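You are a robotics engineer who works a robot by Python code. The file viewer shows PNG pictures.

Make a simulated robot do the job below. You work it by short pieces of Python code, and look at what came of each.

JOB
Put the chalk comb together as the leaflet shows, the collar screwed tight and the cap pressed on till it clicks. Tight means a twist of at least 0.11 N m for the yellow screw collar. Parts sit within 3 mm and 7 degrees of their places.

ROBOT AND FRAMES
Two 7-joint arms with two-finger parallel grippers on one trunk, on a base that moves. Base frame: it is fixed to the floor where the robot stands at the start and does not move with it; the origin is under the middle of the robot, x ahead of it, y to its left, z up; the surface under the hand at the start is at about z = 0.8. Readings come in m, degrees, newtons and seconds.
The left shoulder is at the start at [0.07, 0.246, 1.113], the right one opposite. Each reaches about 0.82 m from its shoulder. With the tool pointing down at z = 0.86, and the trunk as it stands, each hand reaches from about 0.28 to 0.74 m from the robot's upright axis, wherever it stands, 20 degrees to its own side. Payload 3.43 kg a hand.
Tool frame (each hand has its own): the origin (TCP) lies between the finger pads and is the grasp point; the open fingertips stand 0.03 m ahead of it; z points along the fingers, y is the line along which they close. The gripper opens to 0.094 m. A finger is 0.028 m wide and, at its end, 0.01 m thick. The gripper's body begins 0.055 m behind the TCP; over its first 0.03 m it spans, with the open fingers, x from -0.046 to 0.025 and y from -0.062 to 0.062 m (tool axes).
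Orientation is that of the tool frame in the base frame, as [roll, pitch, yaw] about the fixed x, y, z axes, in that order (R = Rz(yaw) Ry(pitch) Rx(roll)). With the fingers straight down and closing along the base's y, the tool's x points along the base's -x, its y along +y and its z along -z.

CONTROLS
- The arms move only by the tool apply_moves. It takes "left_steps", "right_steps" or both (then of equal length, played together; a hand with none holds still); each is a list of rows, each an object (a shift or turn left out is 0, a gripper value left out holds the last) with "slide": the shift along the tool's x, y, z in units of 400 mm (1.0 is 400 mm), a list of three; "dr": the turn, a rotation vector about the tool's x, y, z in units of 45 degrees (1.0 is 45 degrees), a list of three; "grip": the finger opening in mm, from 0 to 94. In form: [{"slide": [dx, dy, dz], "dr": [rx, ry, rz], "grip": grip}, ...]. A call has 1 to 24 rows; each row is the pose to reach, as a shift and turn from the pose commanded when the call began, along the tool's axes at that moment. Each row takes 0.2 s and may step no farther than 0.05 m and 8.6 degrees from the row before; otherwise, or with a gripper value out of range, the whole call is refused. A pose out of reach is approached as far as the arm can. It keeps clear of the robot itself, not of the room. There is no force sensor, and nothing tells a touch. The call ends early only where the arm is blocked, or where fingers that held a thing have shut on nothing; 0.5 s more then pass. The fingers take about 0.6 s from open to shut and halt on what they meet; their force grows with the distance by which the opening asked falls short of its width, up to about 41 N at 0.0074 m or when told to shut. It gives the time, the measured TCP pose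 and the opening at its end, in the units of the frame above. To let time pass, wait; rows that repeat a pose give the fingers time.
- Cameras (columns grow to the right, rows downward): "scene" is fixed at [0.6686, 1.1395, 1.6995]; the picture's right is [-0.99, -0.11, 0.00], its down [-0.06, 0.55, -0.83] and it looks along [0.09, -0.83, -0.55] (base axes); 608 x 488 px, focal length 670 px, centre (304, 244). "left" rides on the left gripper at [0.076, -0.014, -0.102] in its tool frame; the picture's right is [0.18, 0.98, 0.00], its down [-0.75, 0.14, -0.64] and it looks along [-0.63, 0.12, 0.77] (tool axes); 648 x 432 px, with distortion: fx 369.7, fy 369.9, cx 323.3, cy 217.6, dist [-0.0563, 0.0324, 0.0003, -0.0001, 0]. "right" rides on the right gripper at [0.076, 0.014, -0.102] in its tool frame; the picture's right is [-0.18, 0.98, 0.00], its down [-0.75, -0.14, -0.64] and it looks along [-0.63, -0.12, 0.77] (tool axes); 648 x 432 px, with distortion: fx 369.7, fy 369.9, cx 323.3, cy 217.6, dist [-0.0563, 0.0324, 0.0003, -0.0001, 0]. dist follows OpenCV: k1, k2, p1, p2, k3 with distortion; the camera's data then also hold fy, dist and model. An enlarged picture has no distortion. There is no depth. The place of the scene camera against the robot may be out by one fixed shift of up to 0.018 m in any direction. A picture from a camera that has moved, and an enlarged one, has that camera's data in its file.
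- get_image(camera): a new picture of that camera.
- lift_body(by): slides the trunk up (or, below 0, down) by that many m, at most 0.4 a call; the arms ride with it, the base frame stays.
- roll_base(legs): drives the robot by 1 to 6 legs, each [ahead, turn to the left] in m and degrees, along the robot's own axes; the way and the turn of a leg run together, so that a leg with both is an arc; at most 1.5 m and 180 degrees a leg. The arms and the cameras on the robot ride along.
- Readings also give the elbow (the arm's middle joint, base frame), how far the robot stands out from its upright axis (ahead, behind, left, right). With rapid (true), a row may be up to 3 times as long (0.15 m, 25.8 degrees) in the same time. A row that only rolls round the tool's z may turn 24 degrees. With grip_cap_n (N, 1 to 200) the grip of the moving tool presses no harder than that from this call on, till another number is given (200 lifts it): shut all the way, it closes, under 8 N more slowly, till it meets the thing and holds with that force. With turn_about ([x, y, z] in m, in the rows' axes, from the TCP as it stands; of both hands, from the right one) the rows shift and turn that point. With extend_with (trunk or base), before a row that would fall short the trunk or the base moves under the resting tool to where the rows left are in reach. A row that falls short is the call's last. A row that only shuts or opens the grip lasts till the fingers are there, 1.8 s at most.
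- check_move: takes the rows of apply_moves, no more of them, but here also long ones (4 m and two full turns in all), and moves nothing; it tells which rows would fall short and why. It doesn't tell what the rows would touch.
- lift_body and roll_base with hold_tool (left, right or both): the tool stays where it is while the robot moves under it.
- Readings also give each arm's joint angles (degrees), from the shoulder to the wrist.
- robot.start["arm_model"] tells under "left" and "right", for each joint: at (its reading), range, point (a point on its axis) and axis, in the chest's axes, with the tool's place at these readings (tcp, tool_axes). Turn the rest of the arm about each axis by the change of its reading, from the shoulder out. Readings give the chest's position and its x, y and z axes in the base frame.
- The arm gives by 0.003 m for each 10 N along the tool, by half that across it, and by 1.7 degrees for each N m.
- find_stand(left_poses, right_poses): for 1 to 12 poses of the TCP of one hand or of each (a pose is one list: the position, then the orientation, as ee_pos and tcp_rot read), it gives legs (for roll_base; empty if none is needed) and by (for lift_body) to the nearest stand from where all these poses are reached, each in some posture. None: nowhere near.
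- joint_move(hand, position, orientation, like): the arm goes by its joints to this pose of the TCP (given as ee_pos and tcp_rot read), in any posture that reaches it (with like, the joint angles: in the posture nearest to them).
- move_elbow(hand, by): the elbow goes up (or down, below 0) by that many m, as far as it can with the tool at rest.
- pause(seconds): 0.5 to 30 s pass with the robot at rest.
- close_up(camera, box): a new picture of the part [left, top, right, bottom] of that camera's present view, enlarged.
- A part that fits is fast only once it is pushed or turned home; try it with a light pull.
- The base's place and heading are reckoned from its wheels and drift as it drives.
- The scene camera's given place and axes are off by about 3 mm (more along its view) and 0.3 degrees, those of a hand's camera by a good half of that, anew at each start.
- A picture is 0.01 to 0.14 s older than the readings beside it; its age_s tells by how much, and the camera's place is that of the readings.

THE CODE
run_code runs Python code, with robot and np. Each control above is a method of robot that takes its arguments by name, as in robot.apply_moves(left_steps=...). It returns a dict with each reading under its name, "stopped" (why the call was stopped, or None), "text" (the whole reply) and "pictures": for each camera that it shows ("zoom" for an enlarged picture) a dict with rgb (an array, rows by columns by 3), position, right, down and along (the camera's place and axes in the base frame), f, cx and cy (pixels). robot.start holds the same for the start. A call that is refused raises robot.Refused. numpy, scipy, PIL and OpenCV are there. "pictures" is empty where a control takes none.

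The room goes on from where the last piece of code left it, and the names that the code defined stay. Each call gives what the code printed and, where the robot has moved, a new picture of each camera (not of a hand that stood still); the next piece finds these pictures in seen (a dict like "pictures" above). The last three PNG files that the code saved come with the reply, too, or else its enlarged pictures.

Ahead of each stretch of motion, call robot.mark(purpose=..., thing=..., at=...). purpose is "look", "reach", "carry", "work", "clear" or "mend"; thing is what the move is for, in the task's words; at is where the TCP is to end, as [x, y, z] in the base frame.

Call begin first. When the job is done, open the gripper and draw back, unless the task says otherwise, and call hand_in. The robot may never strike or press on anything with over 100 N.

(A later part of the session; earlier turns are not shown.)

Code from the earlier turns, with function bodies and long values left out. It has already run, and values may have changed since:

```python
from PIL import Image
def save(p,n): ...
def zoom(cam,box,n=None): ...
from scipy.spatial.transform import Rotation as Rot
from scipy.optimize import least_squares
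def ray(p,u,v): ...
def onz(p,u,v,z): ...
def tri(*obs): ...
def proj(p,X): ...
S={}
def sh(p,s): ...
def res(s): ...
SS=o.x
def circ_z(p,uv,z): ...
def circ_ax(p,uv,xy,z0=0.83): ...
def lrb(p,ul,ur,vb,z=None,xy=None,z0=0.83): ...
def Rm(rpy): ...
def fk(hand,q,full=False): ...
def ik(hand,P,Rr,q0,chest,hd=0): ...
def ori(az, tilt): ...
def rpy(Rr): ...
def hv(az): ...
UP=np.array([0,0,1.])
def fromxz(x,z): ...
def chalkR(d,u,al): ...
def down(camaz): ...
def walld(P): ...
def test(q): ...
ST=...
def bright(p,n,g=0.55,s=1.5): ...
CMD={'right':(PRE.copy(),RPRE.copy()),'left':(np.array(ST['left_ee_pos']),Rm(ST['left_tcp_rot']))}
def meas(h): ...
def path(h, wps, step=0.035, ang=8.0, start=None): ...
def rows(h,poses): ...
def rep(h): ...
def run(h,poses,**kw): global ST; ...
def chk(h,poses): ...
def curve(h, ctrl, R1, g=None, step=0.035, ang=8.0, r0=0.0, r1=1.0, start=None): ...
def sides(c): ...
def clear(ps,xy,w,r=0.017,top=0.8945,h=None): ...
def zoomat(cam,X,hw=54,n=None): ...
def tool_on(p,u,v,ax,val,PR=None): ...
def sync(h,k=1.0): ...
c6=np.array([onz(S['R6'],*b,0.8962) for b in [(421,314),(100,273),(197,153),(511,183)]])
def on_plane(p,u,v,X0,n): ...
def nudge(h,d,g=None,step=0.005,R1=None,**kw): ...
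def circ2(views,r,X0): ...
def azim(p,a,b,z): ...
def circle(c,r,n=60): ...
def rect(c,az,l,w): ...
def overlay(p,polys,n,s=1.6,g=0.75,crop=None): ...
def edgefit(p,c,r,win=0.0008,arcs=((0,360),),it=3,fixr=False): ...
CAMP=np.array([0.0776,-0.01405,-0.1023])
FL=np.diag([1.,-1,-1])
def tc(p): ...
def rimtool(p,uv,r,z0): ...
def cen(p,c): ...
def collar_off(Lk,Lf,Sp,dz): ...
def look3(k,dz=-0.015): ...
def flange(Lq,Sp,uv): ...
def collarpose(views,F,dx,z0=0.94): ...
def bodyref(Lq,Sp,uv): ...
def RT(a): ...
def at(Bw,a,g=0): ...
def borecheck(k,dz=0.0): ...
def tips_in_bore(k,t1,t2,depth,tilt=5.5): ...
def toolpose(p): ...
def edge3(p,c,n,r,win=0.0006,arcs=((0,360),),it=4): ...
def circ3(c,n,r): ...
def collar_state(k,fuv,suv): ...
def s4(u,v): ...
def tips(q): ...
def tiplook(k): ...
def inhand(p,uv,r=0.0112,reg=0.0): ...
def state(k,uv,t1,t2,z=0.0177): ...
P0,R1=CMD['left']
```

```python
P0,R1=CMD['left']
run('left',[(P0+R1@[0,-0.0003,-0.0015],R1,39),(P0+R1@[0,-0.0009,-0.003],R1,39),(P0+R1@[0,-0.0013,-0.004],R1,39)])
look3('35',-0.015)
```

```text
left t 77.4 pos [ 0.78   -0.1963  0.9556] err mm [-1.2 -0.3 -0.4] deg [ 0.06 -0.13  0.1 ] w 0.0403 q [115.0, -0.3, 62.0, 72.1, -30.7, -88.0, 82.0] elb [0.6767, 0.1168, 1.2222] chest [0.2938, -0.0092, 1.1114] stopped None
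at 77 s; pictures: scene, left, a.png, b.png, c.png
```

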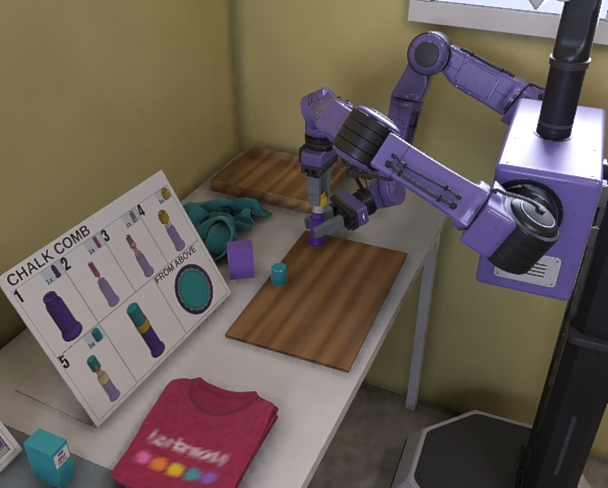

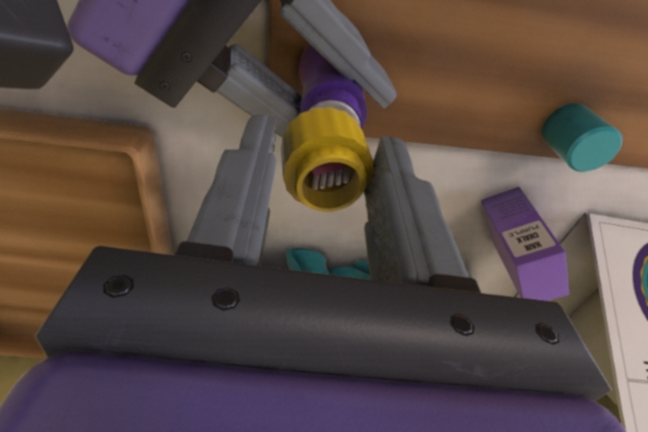

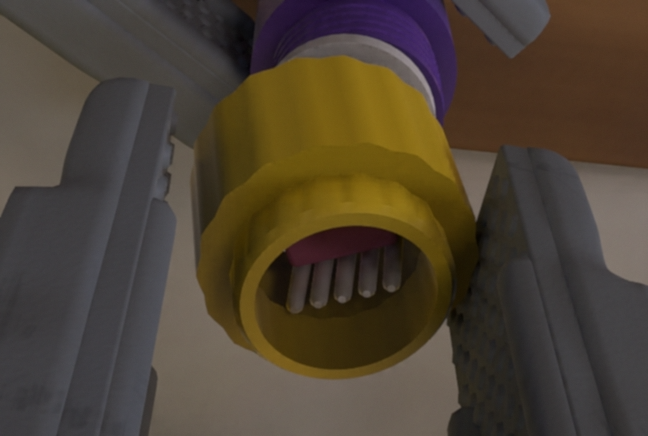

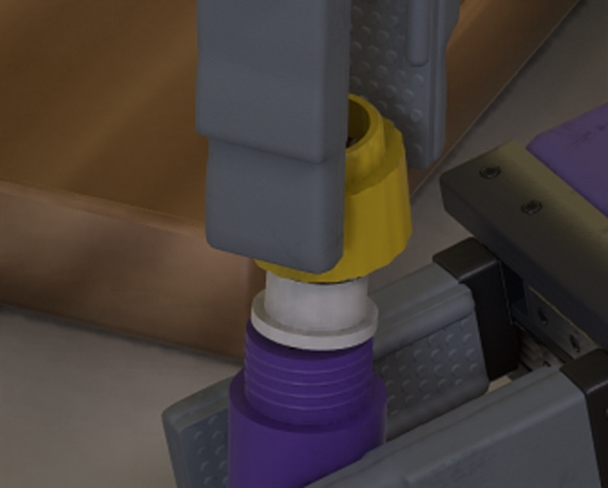

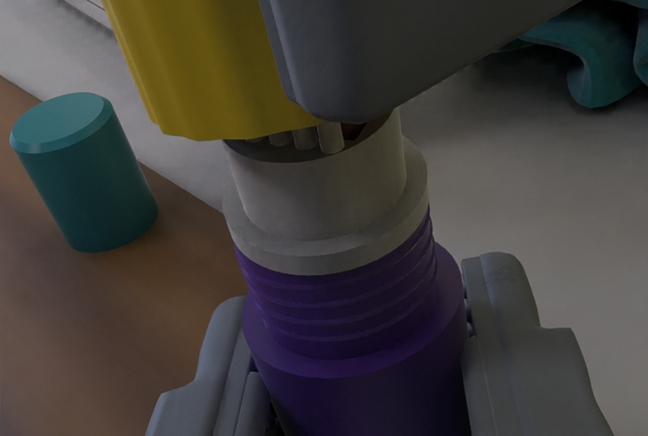

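```python
for z in (0.0192,0.0198): state('35',[(255,305),(276,260),(316,235),(366,227),(417,245),(438,285),(417,331),(377,359),(327,369),(275,347)],(295,309),(391,287),z=z)
S['L35b']=zoom('left',[274,150,380,220]);bright(S['L35b'],'a.png',0.55,1.3)
```

```text
rim in tool [-0.6145  3.5311 11.5407] n [-0.0565  0.1342 -0.9893] tilt [ 7.7185 -3.2465] 0.021
shoulder [-0.2192  2.5915 18.4661] bottom [ 0.9664 -0.2275 39.2423]
0.012855412303254397 tines centre [ 0.4348  1.231  19.2   ]
+x-y depth 7.8 radial 9.1
+x+y depth 6.6 radial 7.7
-x-y depth 9.3 radial 10.6
-x+y depth 8.1 radial 9.6
rim in tool [-0.6145  3.5311 11.5407] n [-0.0565  0.1342 -0.9893] tilt [ 7.7185 -3.2465] 0.021
shoulder [-0.2192  2.5915 18.4661] bottom [ 0.9664 -0.2275 39.2423]
0.012918895820801326 tines centre [ 0.0245  1.3209 19.8   ]
+x-y depth 8.4 radial 9.5
+x+y depth 7.2 radial 8.1
-x-y depth 9.9 radial 10.3
-x+y depth 8.6 radial 9.2
at 77 s; pictures: a.png
```

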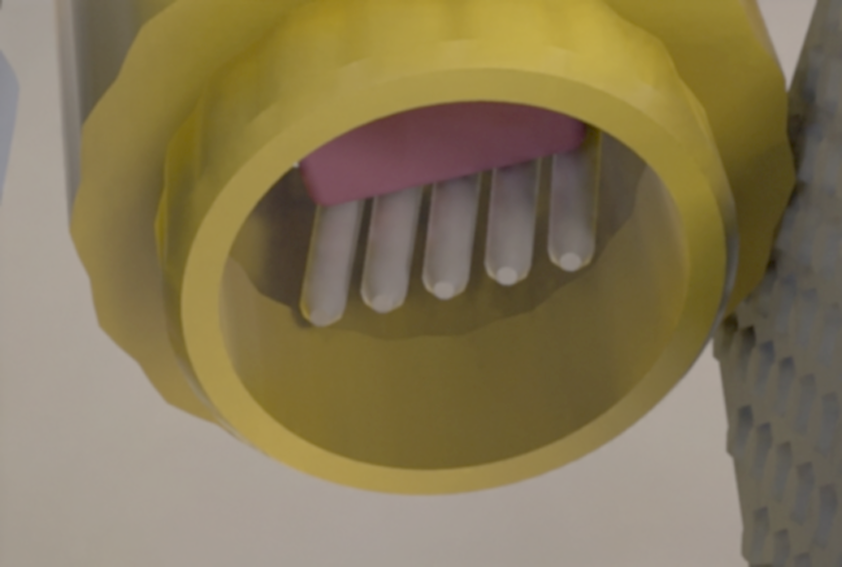

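```python
P0,R1=CMD['left']
run('left',[(P0+R1@[0.0003,-0.0004,-0.0016],R1,39),(P0+R1@[0.0006,-0.001,-0.0032],R1,39)])
look3('36',-0.015)
```

```text
left t 78.2 pos [ 0.779  -0.1956  0.9578] err mm [-1.3  1.1 -1.4] deg [-0.1  -0.28  0.2 ] w 0.0403 q [115.4, -0.4, 62.1, 72.1, -30.2, -88.3, 82.1] elb [0.6779, 0.1115, 1.2246] chest [0.2938, -0.0091, 1.1114] stopped None
at 78 s; pictures: scene, left, a.png, b.png, c.png
```

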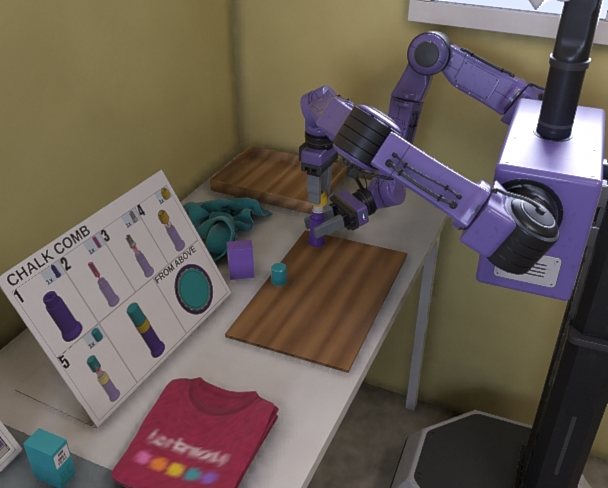

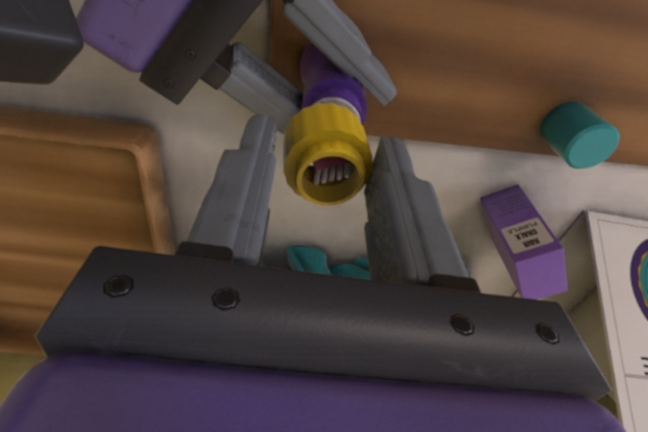

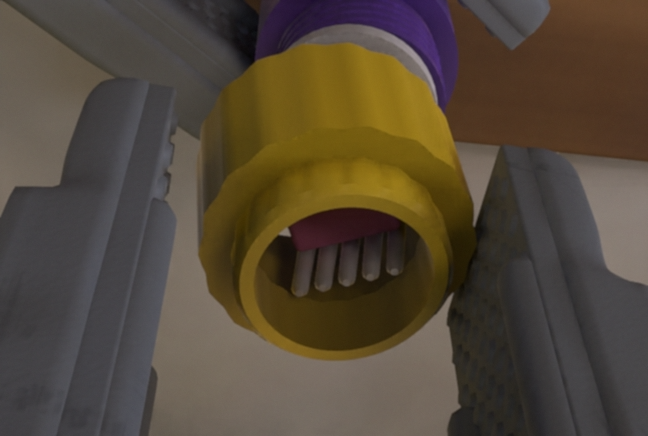

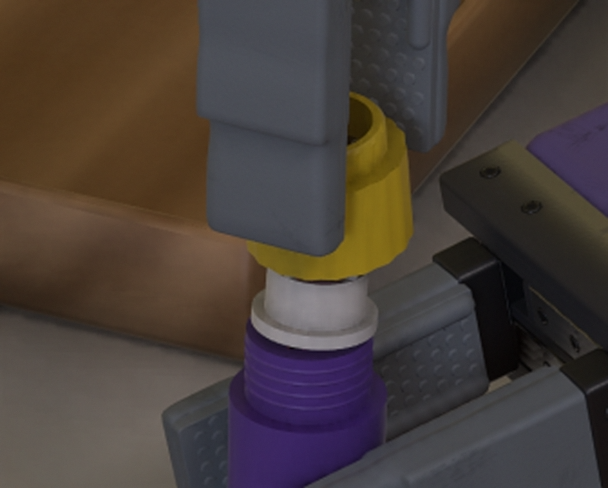

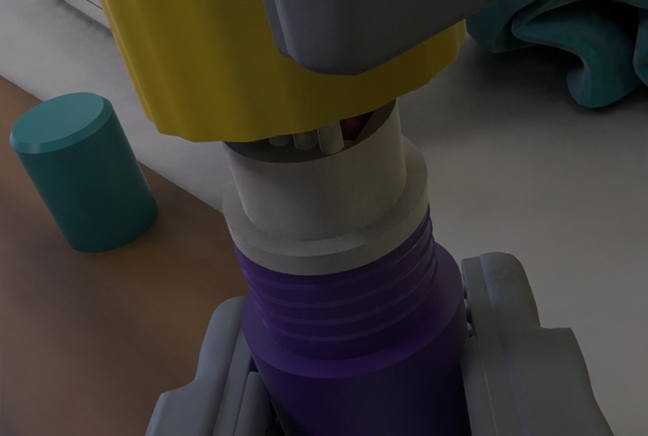

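```python
UV36=[(255,286),(276,240),(316,215),(366,209),(415,228),(434,267),(414,312),(374,341),(326,351),(274,328)]
for z in (0.0228,0.0235): state('36',UV36,(299,292),(395,271),z=z)
S['L36b']=zoom('left',[274,144,380,214]);bright(S['L36b'],'a.png',0.55,1.3)
S['S36b']=sh(zoom('scene',[307,186,329,213]),SS);bright(S['S36b'],'b.png',0.55,1.3)
```

```text
rim in tool [-0.5253  3.2877 15.3247] n [-0.0554  0.1042 -0.993 ] tilt [ 5.987  -3.1841] 0.022
shoulder [-0.1372  2.558  22.2757] bottom [ 1.0271  0.3687 43.1288]
0.013031419267558625 tines centre [ 0.7056  1.8591 22.8   ]
+x-y depth 7.5 radial 8.8
+x+y depth 6.6 radial 8.4
-x-y depth 8.7 radial 10.2
-x+y depth 7.8 radial 9.9
rim in tool [-0.5253  3.2877 15.3247] n [-0.0554  0.1042 -0.993 ] tilt [ 5.987  -3.1841] 0.022
shoulder [-0.1372  2.558  22.2757] bottom [ 1.0271  0.3687 43.1288]
0.013104336881365903 tines centre [ 0.242  1.964 23.5  ]
+x-y depth 8.1 radial 9.2
+x+y depth 7.2 radial 8.7
-x-y depth 9.4 radial 9.8
-x+y depth 8.5 radial 9.5
at 78 s; pictures: a.png, b.png
```

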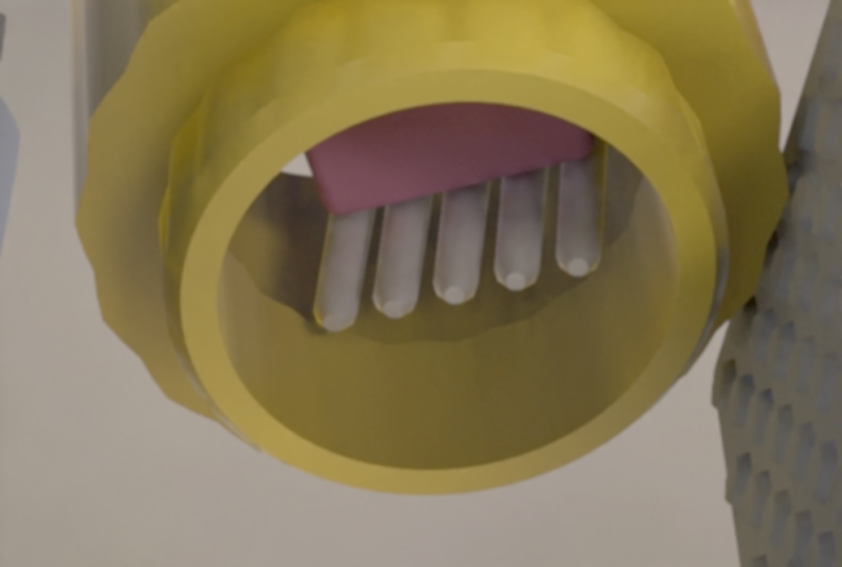

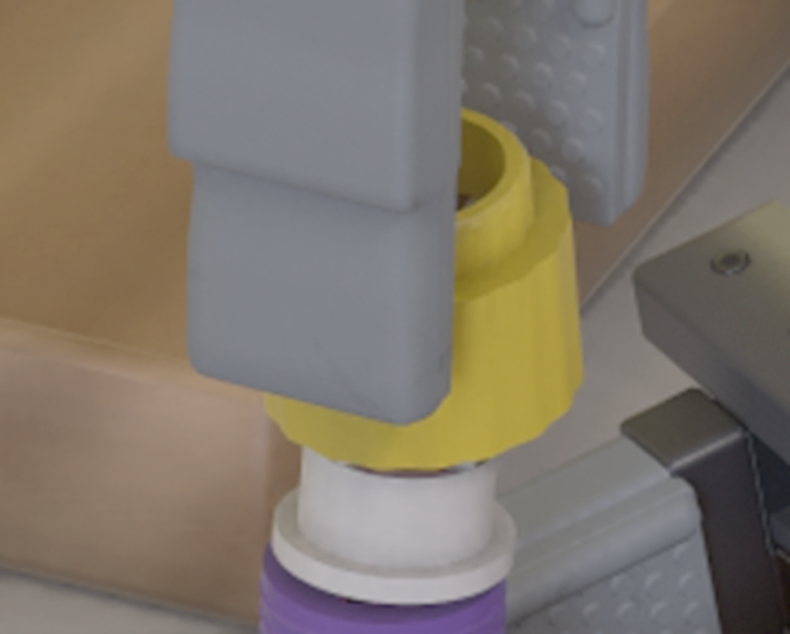

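```python
P0,R1=CMD['left']
run('left',[(P0+R1@[0.0005,-0.0006,-0.0012],R1,39),(P0+R1@[0.001,-0.0012,-0.0022],R1,39)])
look3('37',-0.015)
```

```text
left t 78.8 pos [ 0.7786 -0.1965  0.9614] err mm [-0.3  1.   0. ] deg [-0.07 -0.19  0.2 ] w 0.0403 q [115.6, -0.6, 62.2, 71.8, -29.8, -88.6, 82.2] elb [0.6738, 0.1115, 1.2276] chest [0.2938, -0.0091, 1.1115] stopped None
at 79 s; pictures: scene, a.png, b.png, c.png
```

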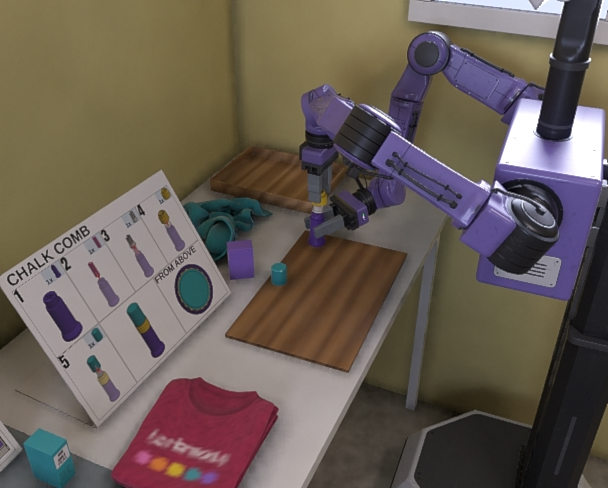

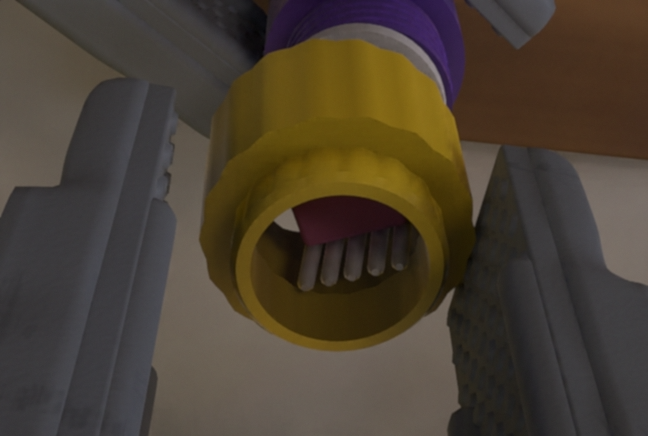

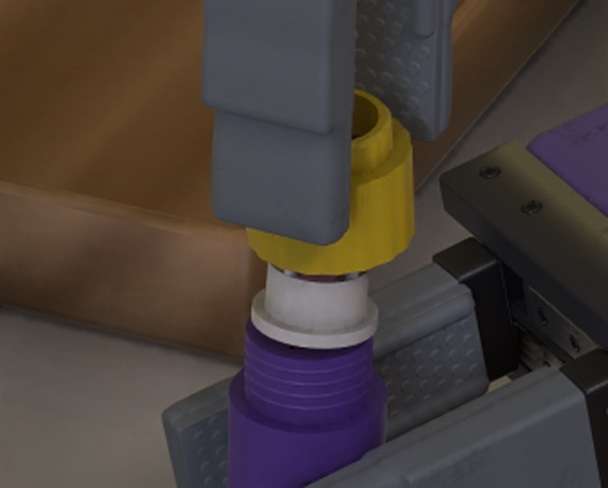

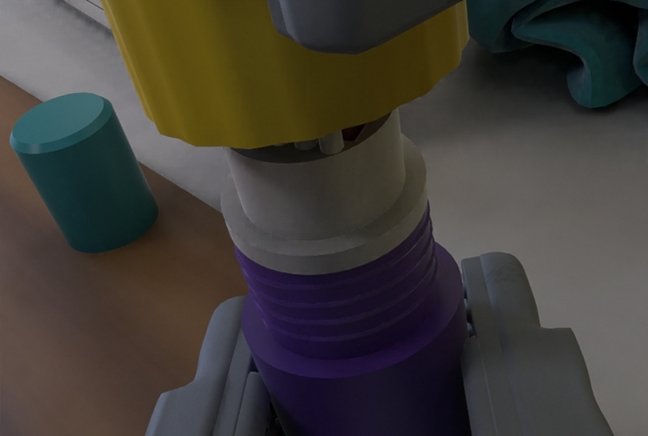

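```python
UV37=[(250,268),(268,224),(305,200),(350,195),(403,214),(427,262),(410,305),(375,333),(328,341),(272,316)]
for z in (0.025,0.0258): state('37',UV37,(304,286),(399,266),z=z)
S['L37b']=zoom('left',[274,140,380,210]);bright(S['L37b'],'a.png',0.55,1.3)
```

```text
rim in tool [-0.3143  2.6948 17.2742] n [-0.0408  0.0345 -0.9986] tilt [ 1.9776 -2.3369] 0.021
shoulder [-0.0289  2.4533 24.2642] bottom [ 0.8272  1.7289 45.2342]
0.013033182618452467 tines centre [ 0.2552  2.6671 25.    ]
+x-y depth 7.5 radial 9.0
+x+y depth 7.3 radial 9.4
-x-y depth 8.2 radial 9.2
-x+y depth 8.0 radial 9.7
rim in tool [-0.3143  2.6948 17.2742] n [-0.0408  0.0345 -0.9986] tilt [ 1.9776 -2.3369] 0.021
shoulder [-0.0289  2.4533 24.2642] bottom [ 0.8272  1.7289 45.2342]
0.013115087929487517 tines centre [-0.2685  2.7896 25.8   ]
+x-y depth 8.3 radial 9.5
+x+y depth 8.1 radial 9.8
-x-y depth 9.0 radial 8.9
-x+y depth 8.8 radial 9.2
at 79 s; pictures: a.png
```

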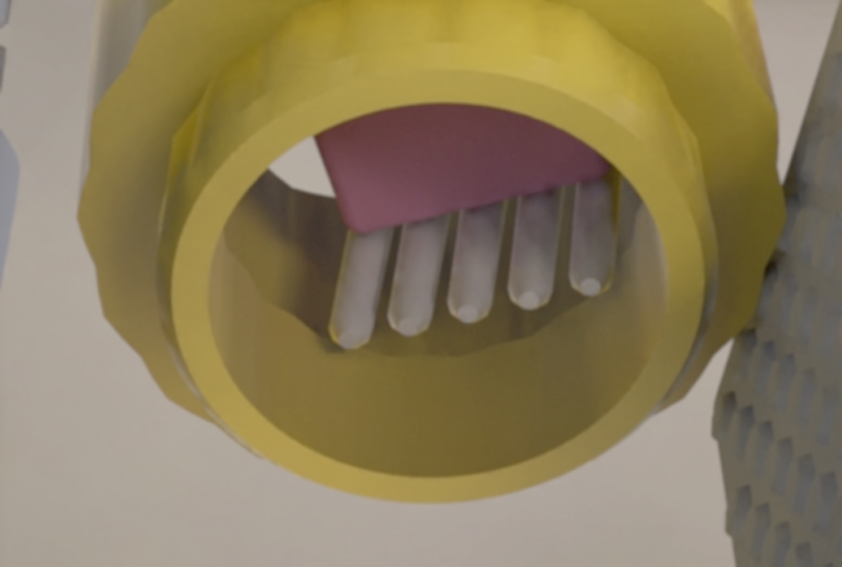

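```python
P0,R1=CMD['left']
run('left',[(P0+R1@[0,0.001,0],R1,39),(P0+R1@[0,0.003,0],R1,39),(np.array([0.7833,-0.1903,0.958]),R1,50)])
look3('38',-0.015)
```

```text
left t 80.0 pos [ 0.7833 -0.1914  0.9599] err mm [ 0.  -1.1  1.9] deg [-0.07 -0.19  0.2 ] w 0.0502 q [115.6, 0.5, 61.8, 72.6, -30.3, -88.1, 81.5] elb [0.6766, 0.1211, 1.2249] chest [0.2938, -0.0092, 1.1115] stopped None
at 80 s; pictures: scene, left, a.png, b.png, c.png
```

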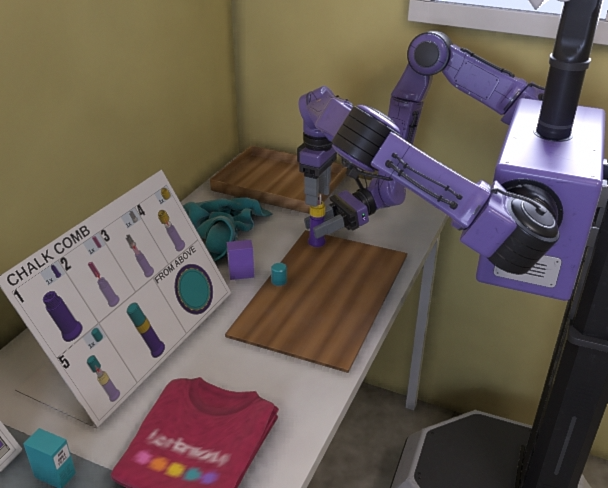

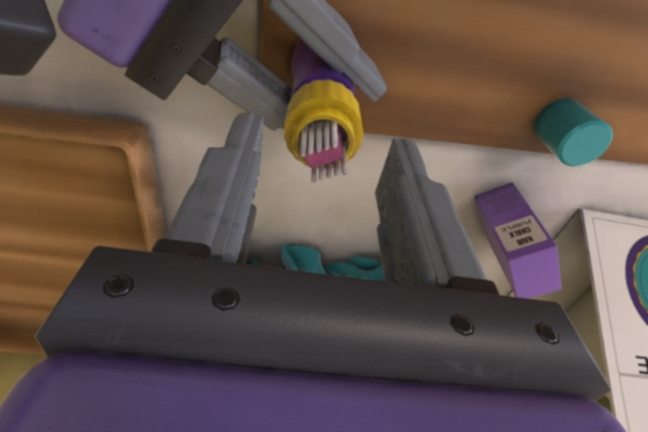

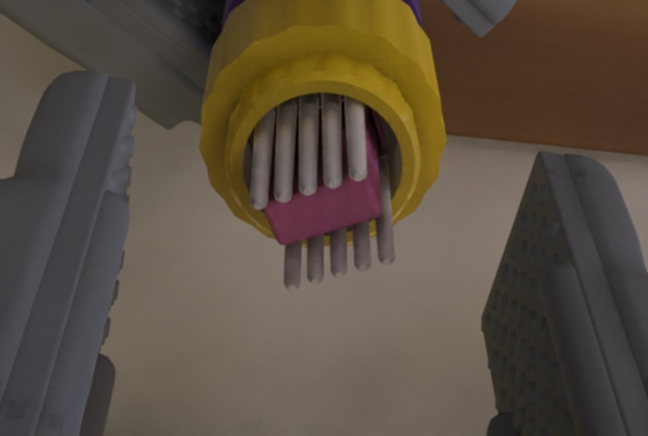

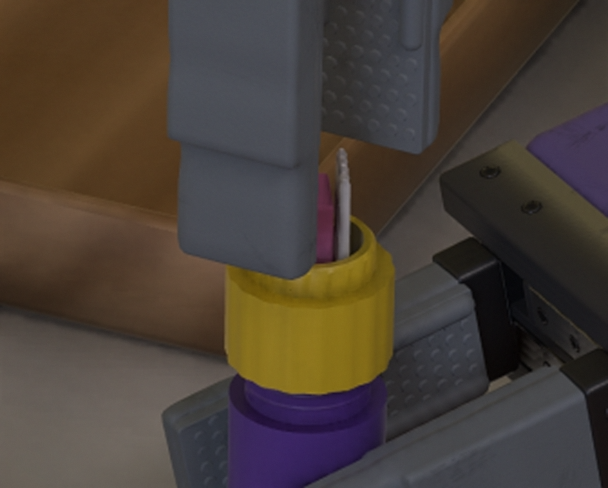

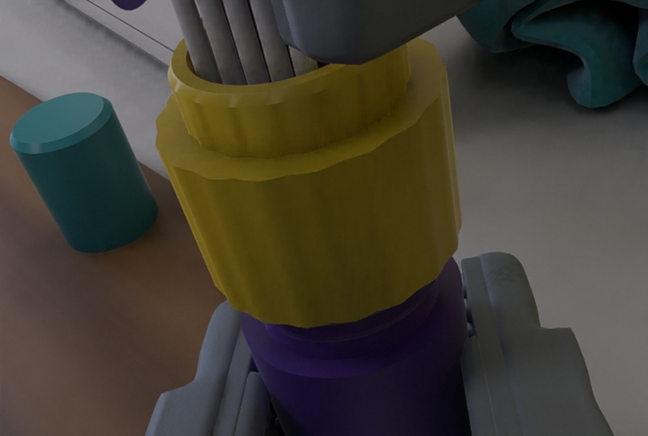

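```python
Sp=S['S38'];Rp=S['R38']
b=edgefit(Sp,[0.7813,-0.1905,0.879],0.0171,win=0.0008,arcs=((0,180),),fixr=True)[0];print('shoulder',b)
print('collar bottom',lrb(Sp,224,393,396,xy=b[:2]),lrb(Sp,224,393,396,0.886))
cK,nK=inhand(S['L38'],[(244,160),(258,120),(290,98),(325,93),(370,108),(398,150),(397,185),(250,190)])
q=tc(S['L38'])
for z in (0.024,0.025):
    c=np.array([FL@onz(q,u,v,-z) for u,v in [(259,204),(358,176),(387,260),(292,285)]]); print(c.mean(0)*1000); sides(c)
RA=np.array([0.7811,-0.1918,0.8955])
overlay(Rp,[circle(RA-[0,0,0.0158],0.0171),circle(RA-[0,0,0.008],0.018),circle(RA+[0,0,0.013],0.018),circle(RA+[0,0,0.02],0.0132)],'a.png',1.5,0.6)
print(Rp['position'],S['R6']['position'])
```

```text
shoulder [ 0.7814 -0.1905  0.879 ]
collar bottom [0.0798 0.0182] [ 0.7818 -0.1952  0.0182]
rim in tool [ 1.216   0.1186 41.741 ] n [ 0.8174 -0.1676 -0.5512] tilt [-11.3624  55.3996] 0.046
[ 0.8592  0.5035 24.    ]
   13.05 61.6
   13.0 151.2
   13.13 -118.2
   12.95 -28.4
[ 0.2516  0.6187 25.    ]
   13.15 61.6
   13.1 151.2
   13.23 -118.2
   13.06 -28.4
[ 0.7134 -0.2563  0.956 ] [ 0.7124 -0.2567  0.9551]
at 80 s; pictures: a.png
```

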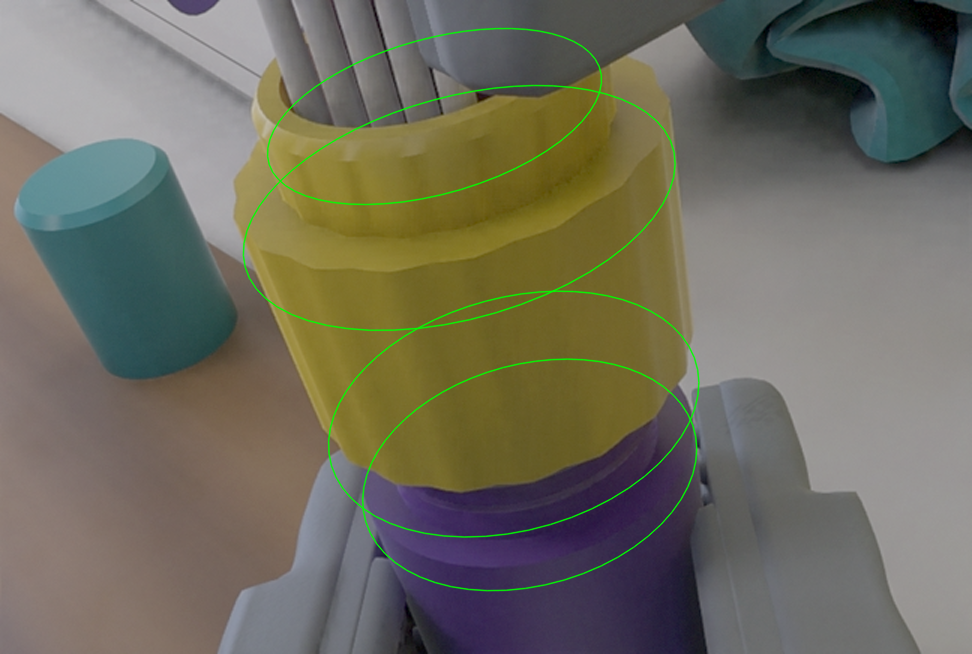

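```python
def s15(L): return [((u+.5)/1.5-.5,(v+.5)/1.5-.5) for u,v in L]
Rq=dict(Rp)
for k in('position','right','down','along'): Rq[k]=S['R6'][k]
RA=c6.mean(0)
shp=s15([(364,505),(385,540),(430,561),(490,568),(560,555),(630,521),(675,480),(694,430)])
print('shoulder',circ_ax(Rq,shp,RA[:2],0.88),RA)
bot=s15([(322,425),(340,455),(370,474),(410,487),(460,492),(512,483),(565,467),(612,447),(655,415),(688,372)])
top=s15([(234,183),(235,217),(252,242),(280,260),(322,268),(378,272),(440,264),(505,250),(560,222),(612,195),(645,165),(668,130),(668,97)])
def f(q):
    n=Rot.from_rotvec([q[3],q[4],0]).apply(UP)
    return [(np.linalg.norm(on_plane(Rq,u,v,q[:3]+n*h,n)-q[:3]-n*h)-0.0182)*1000 for h,L in((0,bot),(0.021,top)) for u,v in L]
o=least_squares(f,[*RA[:2],0.89,0,0],x_scale=[1e-3]*3+[.1]*2);print((o.x[:3]-RA)*1000,np.degrees(o.x[3:]),np.round(o.fun,1))
S['L38b']=zoom('left',[274,110,380,185]);bright(S['L38b'],'a.png',0.55,1.3)
```

```text
shoulder (array([0.881 , 0.0172]), array([-0.075 ,  0.4337,  0.2892,  0.1858, -0.1396, -0.3214, -0.1638, -0.209 ])) [ 0.7809 -0.1918  0.8962]
[ 1.3886  1.3494 -6.7489] [-0.1045  0.4385] [-0.1  0.1  0.   0.1  0.2 -0.2 -0.3 -0.  -0.   0.2  0.  -0.1 -0.   0.2 -0.1  0.  -0.1  0.3 -0.4  0.1  0.1  0.2 -0.1]
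at 80 s; pictures: a.png
```

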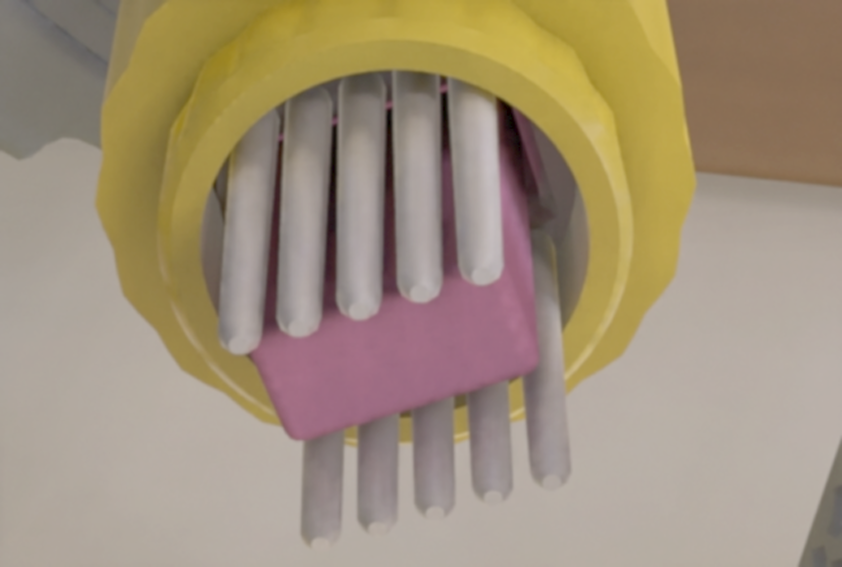

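```python
AZ=240; PS=np.array([0.7828,-0.190,0.9245])
robot.mark(purpose='reach',thing='yellow screw collar',at=PS.tolist())
run('left',path('left',[(PS,down(AZ),46)],ang=8.2))
look3('39',-0.02)
def tinecentre(p,uv):
    q=tc(p); c=np.array([FL@onz(q,u,v,0.0) for u,v in uv]); s=np.mean([np.linalg.norm(c[i]-c[(i+1)%4]) for i in range(4)])
    return (CAMP+(c.mean(0)-CAMP)*0.01318/s)*1000
```

```text
left t 82.5 pos [ 0.7822 -0.1915  0.9246] err mm [-0.6 -1.5  0.1] deg [-0.09  0.05  0.2 ] w 0.0473 q [122.8, -8.0, 44.8, 73.3, -17.0, -73.0, 148.6] elb [0.6503, 0.0885, 1.2521] chest [0.2948, -0.0096, 1.1131] stopped None
at 83 s; pictures: scene, left, a.png, b.png, c.png
```

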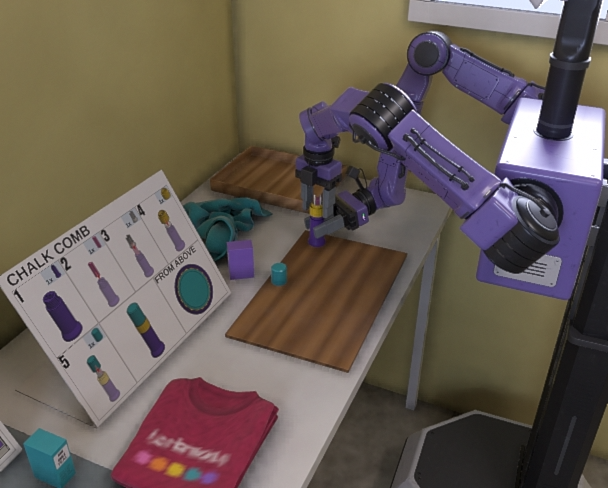

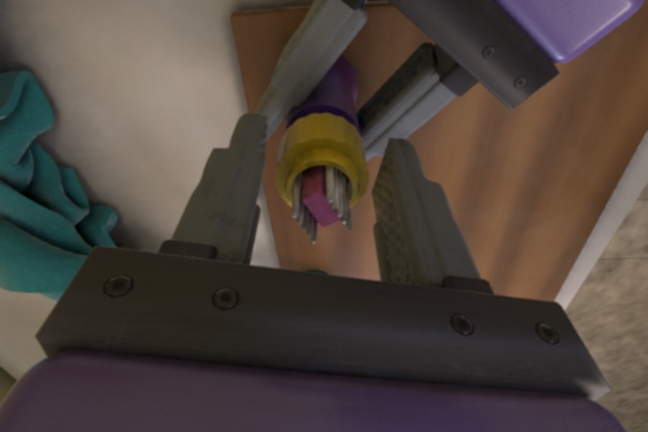

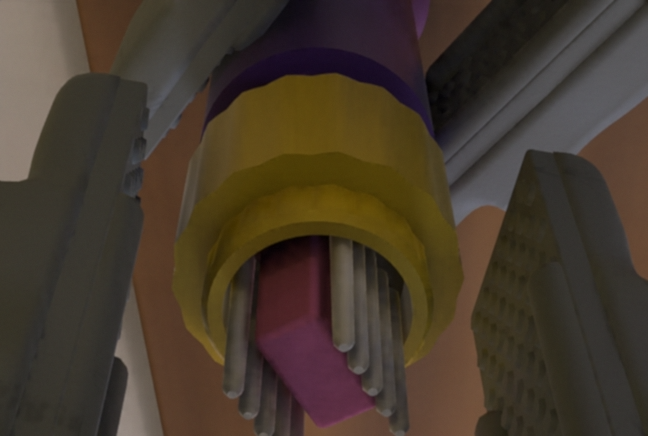

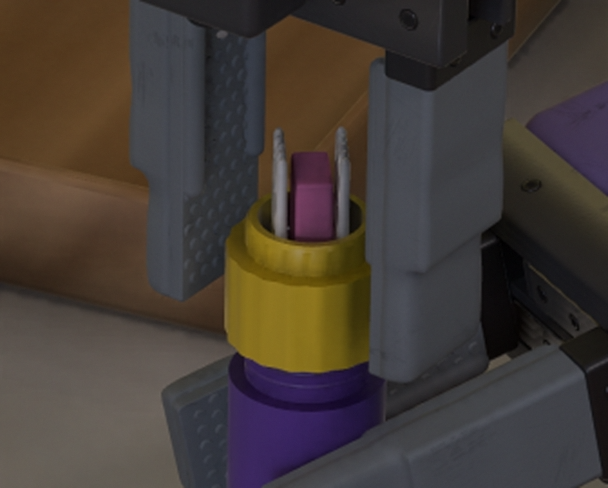

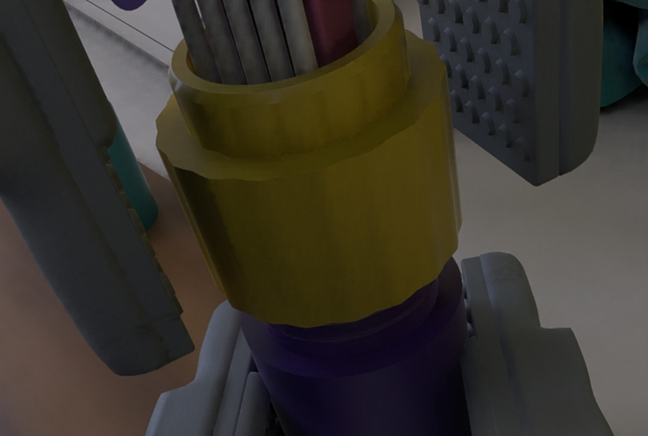

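```python
q=tc(S['L39'])
f=circ_z(q,[(224,315),(240,268),(275,243),(315,235),(355,241),(392,268),(411,315)],-0.0078)[0]
c=FL@edgefit(q,[*f[:2],-0.0078],0.0112,win=0.0005,arcs=((-85,85),),fixr=True)[0]; print(f,c*1000, tinecentre(S['L39'],[(233,392),(344,346),(399,433),(287,478)]))
def screw(dang,dz,g=0,step=8.4):
    global AZ
    P0=CMD['left'][0].copy(); n=int(np.ceil(abs(dang)/step))
    ps=[(P0+[0,0,dz*i/n],down(AZ-dang*i/n),g) for i in range(1,n+1)]; AZ-=dang
    return ps
if np.linalg.norm(c[:2])<0.0015:
    robot.mark(purpose='work',thing='yellow screw collar',at=(PS-[0,0,0.009]).tolist())
    P0=CMD['left'][0]+CMD['left'][1]@[c[0]*0.7,(c[1]-0.0003)*0.7,0]
    run('left',[(P0,down(AZ),0)],grip_cap_n=14)
    run('left',screw(100,-0.0026))
look3('40',-0.02)
```

```text
[-0.0007  0.0001  0.0111] [-0.7258 -0.0425  7.8   ] [  1.1202  -0.445  -12.2672]
left t 83.7 pos [ 0.7823 -0.1894  0.9241] err mm [-1.   0.3 -0.4] deg [-0.14 -0.04 -0.1 ] w 0.0352 q [122.9, -7.8, 44.7, 73.5, -17.2, -72.8, 148.2] elb [0.6503, 0.0885, 1.2521] chest [0.2948, -0.0095, 1.1131] stopped None
left t 86.6 pos [ 0.7838 -0.1901  0.923 ] err mm [ 0.5 -0.4  1.1] deg [-0.35 -0.1  -0.3 ] w 0.0351 q [109.4, 2.1, 64.5, 73.7, -38.1, -86.9, 63.3] elb [0.6902, 0.1267, 1.1991] chest [0.2938, -0.0096, 1.1116] stopped None
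at 87 s; pictures: scene, left, a.png, b.png, c.png
```

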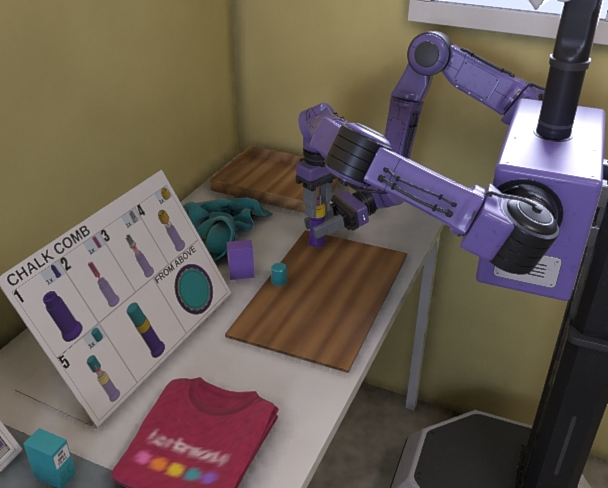

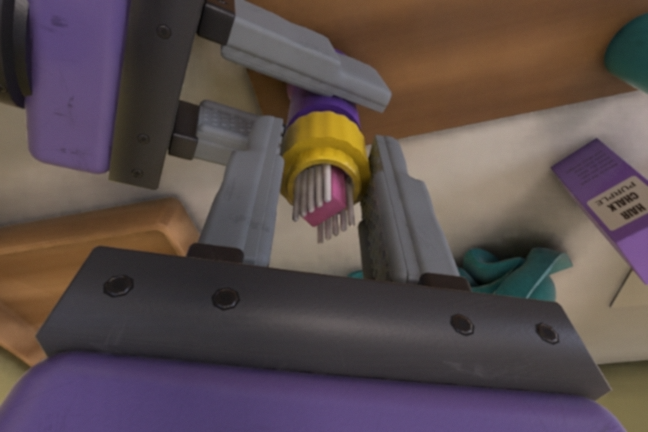

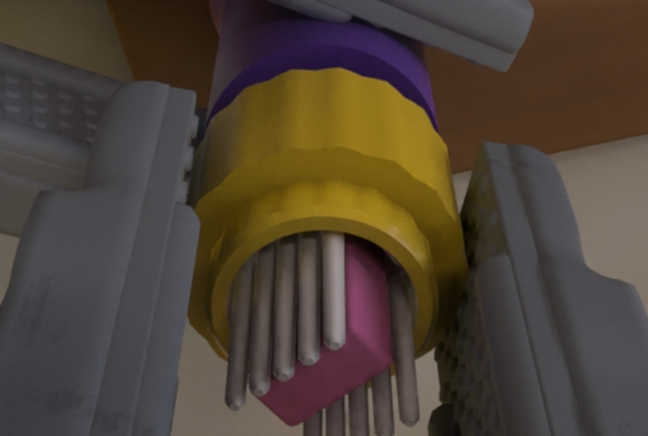

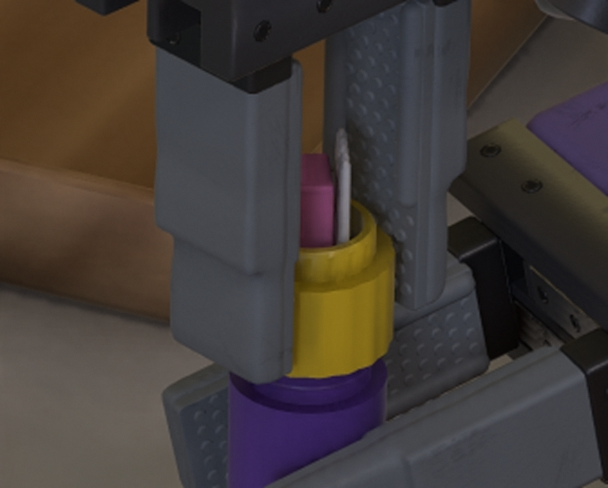

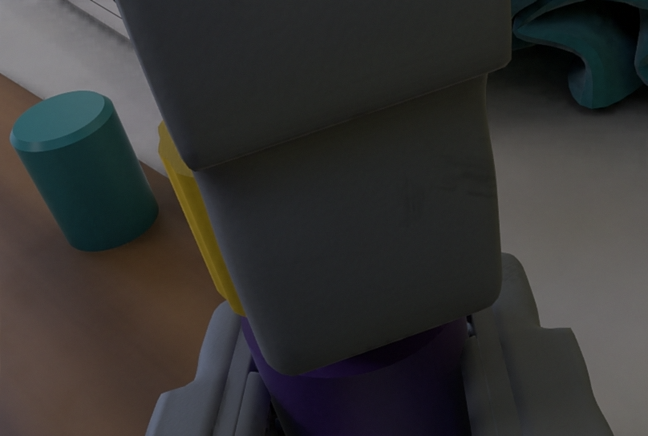

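```python
run('left',screw(225,-0.0028))
look3('41',-0.02)
```

```text
left t 93.0 pos [ 0.7821 -0.1889  0.9218] err mm [-1.2  0.8  2.7] deg [-0.09 -0.11 -0.3 ] w 0.0351 q [79.9, 5.4, 102.0, 73.5, -61.9, -120.2, -143.1] elb [0.7013, 0.1354, 1.0721] chest [0.2947, -0.0077, 1.1177] stopped None
at 93 s; pictures: scene, left, a.png, b.png, c.png
```

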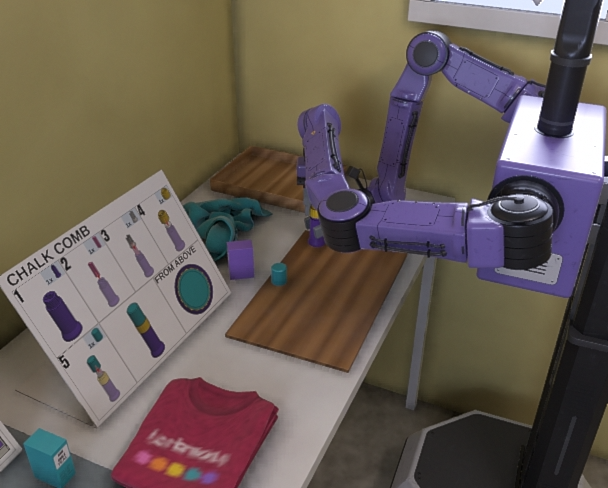

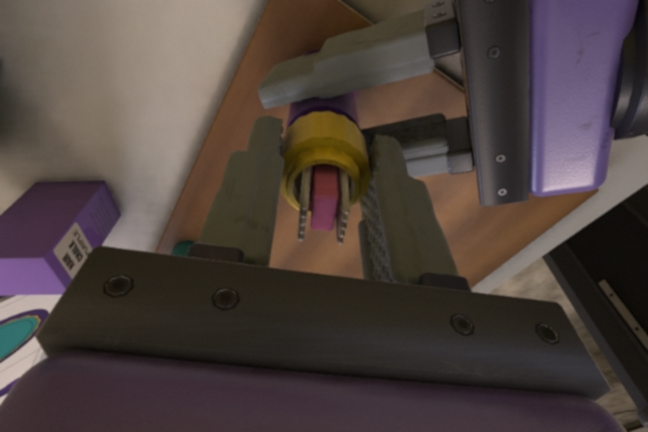

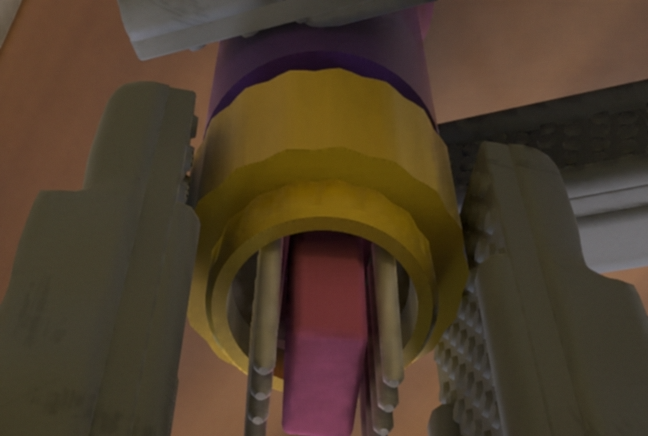

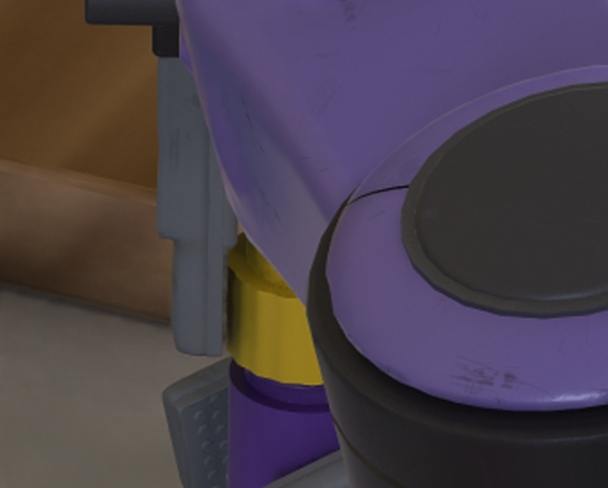

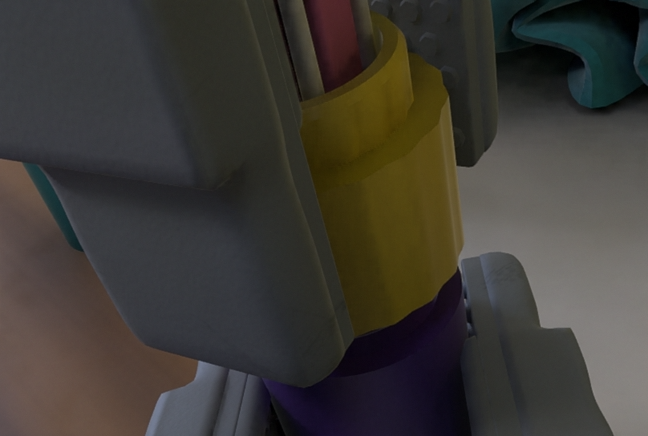

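```python
def roll(dang,dz,g,step=20,pre=(),post=(),**kw):
    # turn clockwise (seen from above) by dang about the tool axis while sinking by dz
    global ST,AZ
    n=int(np.ceil(abs(dang)/step))
    rws=[{'slide':[0,0,dz*i/n/0.4],'dr':[0,0,dang*i/n/45],'grip':g} for i in range(1,n+1)]
    rws+=[dict(rws[-1],grip=x) for x in post]
    try: ST=robot.apply_moves(left_steps=rws,**kw)
    except robot.Refused as e:
        print('refused',e); ST=robot.apply_moves(left_steps=rws,rapid=True,**kw)
    AZ-=dang; CMD['left']=(CMD['left'][0]-[0,0,dz],down(AZ)); rep('left')
    if ST['stopped']: print(ST['text'])
    return not ST['stopped'] and np.degrees(Rot.from_matrix(meas('left')[1]@CMD['left'][1].T).magnitude())<3
P0=CMD['left'][0]+[0,0,0.0027]
run('left',[(P0,down(AZ),48),(P0,down(AZ),48)])
roll(-325,0,48,step=22)
look3('42',-0.02)
```

```text
left t 93.7 pos [ 0.7829 -0.1899  0.922 ] err mm [-0.4 -0.2  0.2] deg [-0.18 -0.22  0.  ] w 0.0483 q [80.0, 5.4, 101.9, 73.6, -61.8, -120.2, -142.7] elb [0.7013, 0.1354, 1.0721] chest [0.2951, -0.0079, 1.1176] stopped None
left t 97.2 pos [ 0.7827 -0.1901  0.9225] err mm [-0.6 -0.4  0.7] deg [ 0.17 -0.1  -0.1 ] w 0.0483 q [120.7, -6.9, 46.5, 73.4, -20.9, -73.5, 150.3] elb [0.6595, 0.0918, 1.2489] chest [0.2948, -0.0095, 1.1206] stopped None
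at 97 s; pictures: scene, left, a.png, b.png, c.png
```

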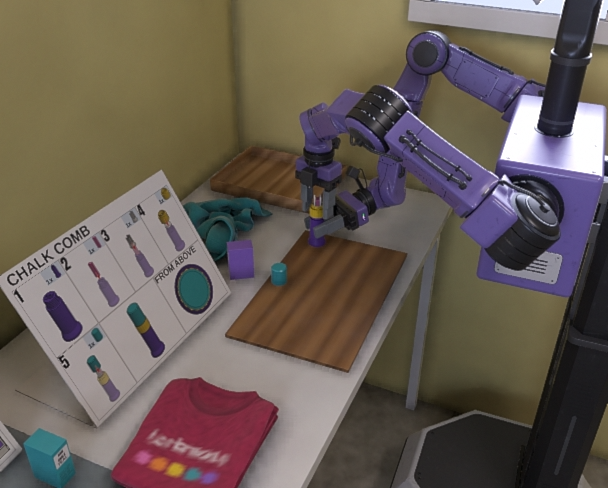

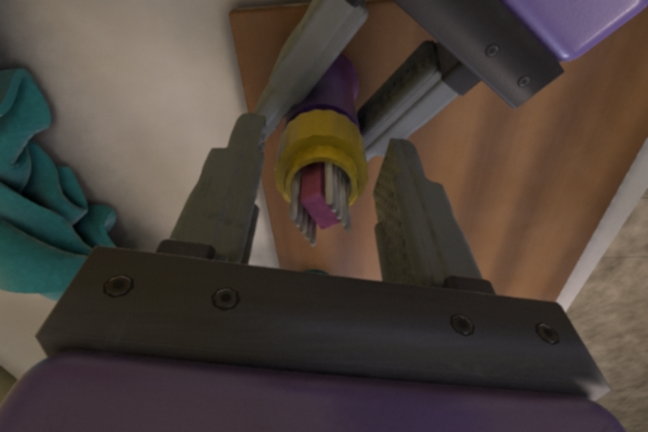

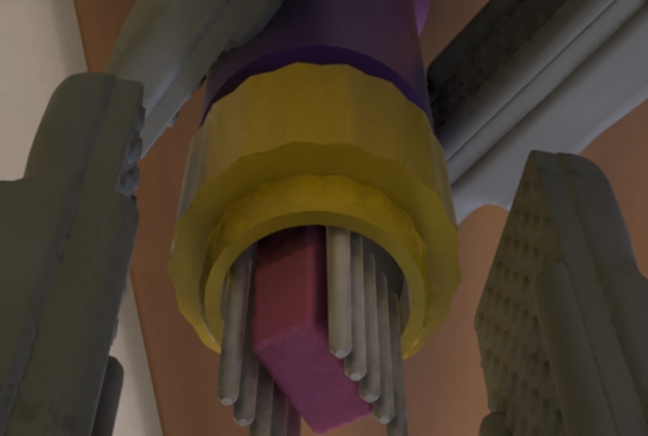

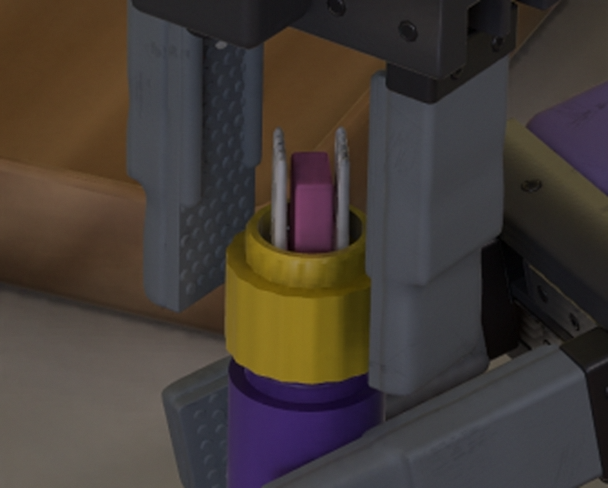

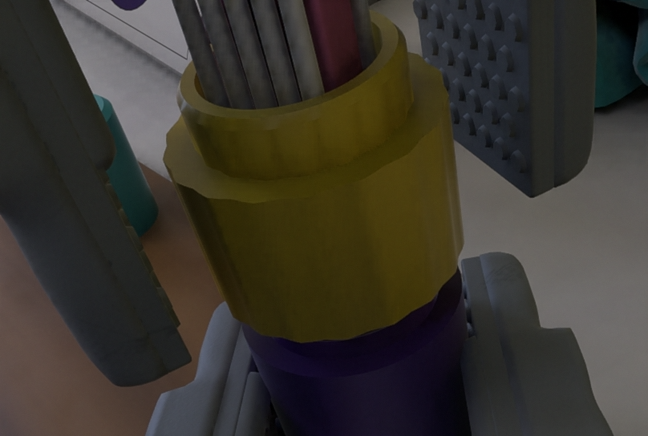

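```python
run('left',[(CMD['left'][0]+down(AZ)@[0,-0.0005,0],down(AZ),0)],grip_cap_n=14)
S['L43a']=zoom('left',[224,90,424,230])
roll(325,0.0029,0,step=17)
look3('43',-0.02)
Image.fromarray(np.vstack([S['L43a']['rgb'][30:260],S['L43']['rgb'][30:260]])).save('a.png')
```

```text
left t 98.6 pos [ 0.7829 -0.1899  0.9222] err mm [-0.8  0.   0.4] deg [ 0.09 -0.05  0.  ] w 0.0357 q [120.6, -6.9, 46.5, 73.1, -20.7, -73.6, 150.3] elb [0.6593, 0.0911, 1.2452] chest [0.2949, -0.0095, 1.1206] stopped None
left t 103.2 pos [ 0.7822 -0.1904  0.9197] err mm [-1.5 -0.5  0.8] deg [-0.09 -0.11 -0.1 ] w 0.0357 q [79.7, 5.3, 102.0, 73.5, -62.1, -120.3, -142.9] elb [0.7022, 0.1333, 1.0733] chest [0.2947, -0.0096, 1.1185] stopped None
at 103 s; pictures: scene, left, b.png, c.png, a.png
```

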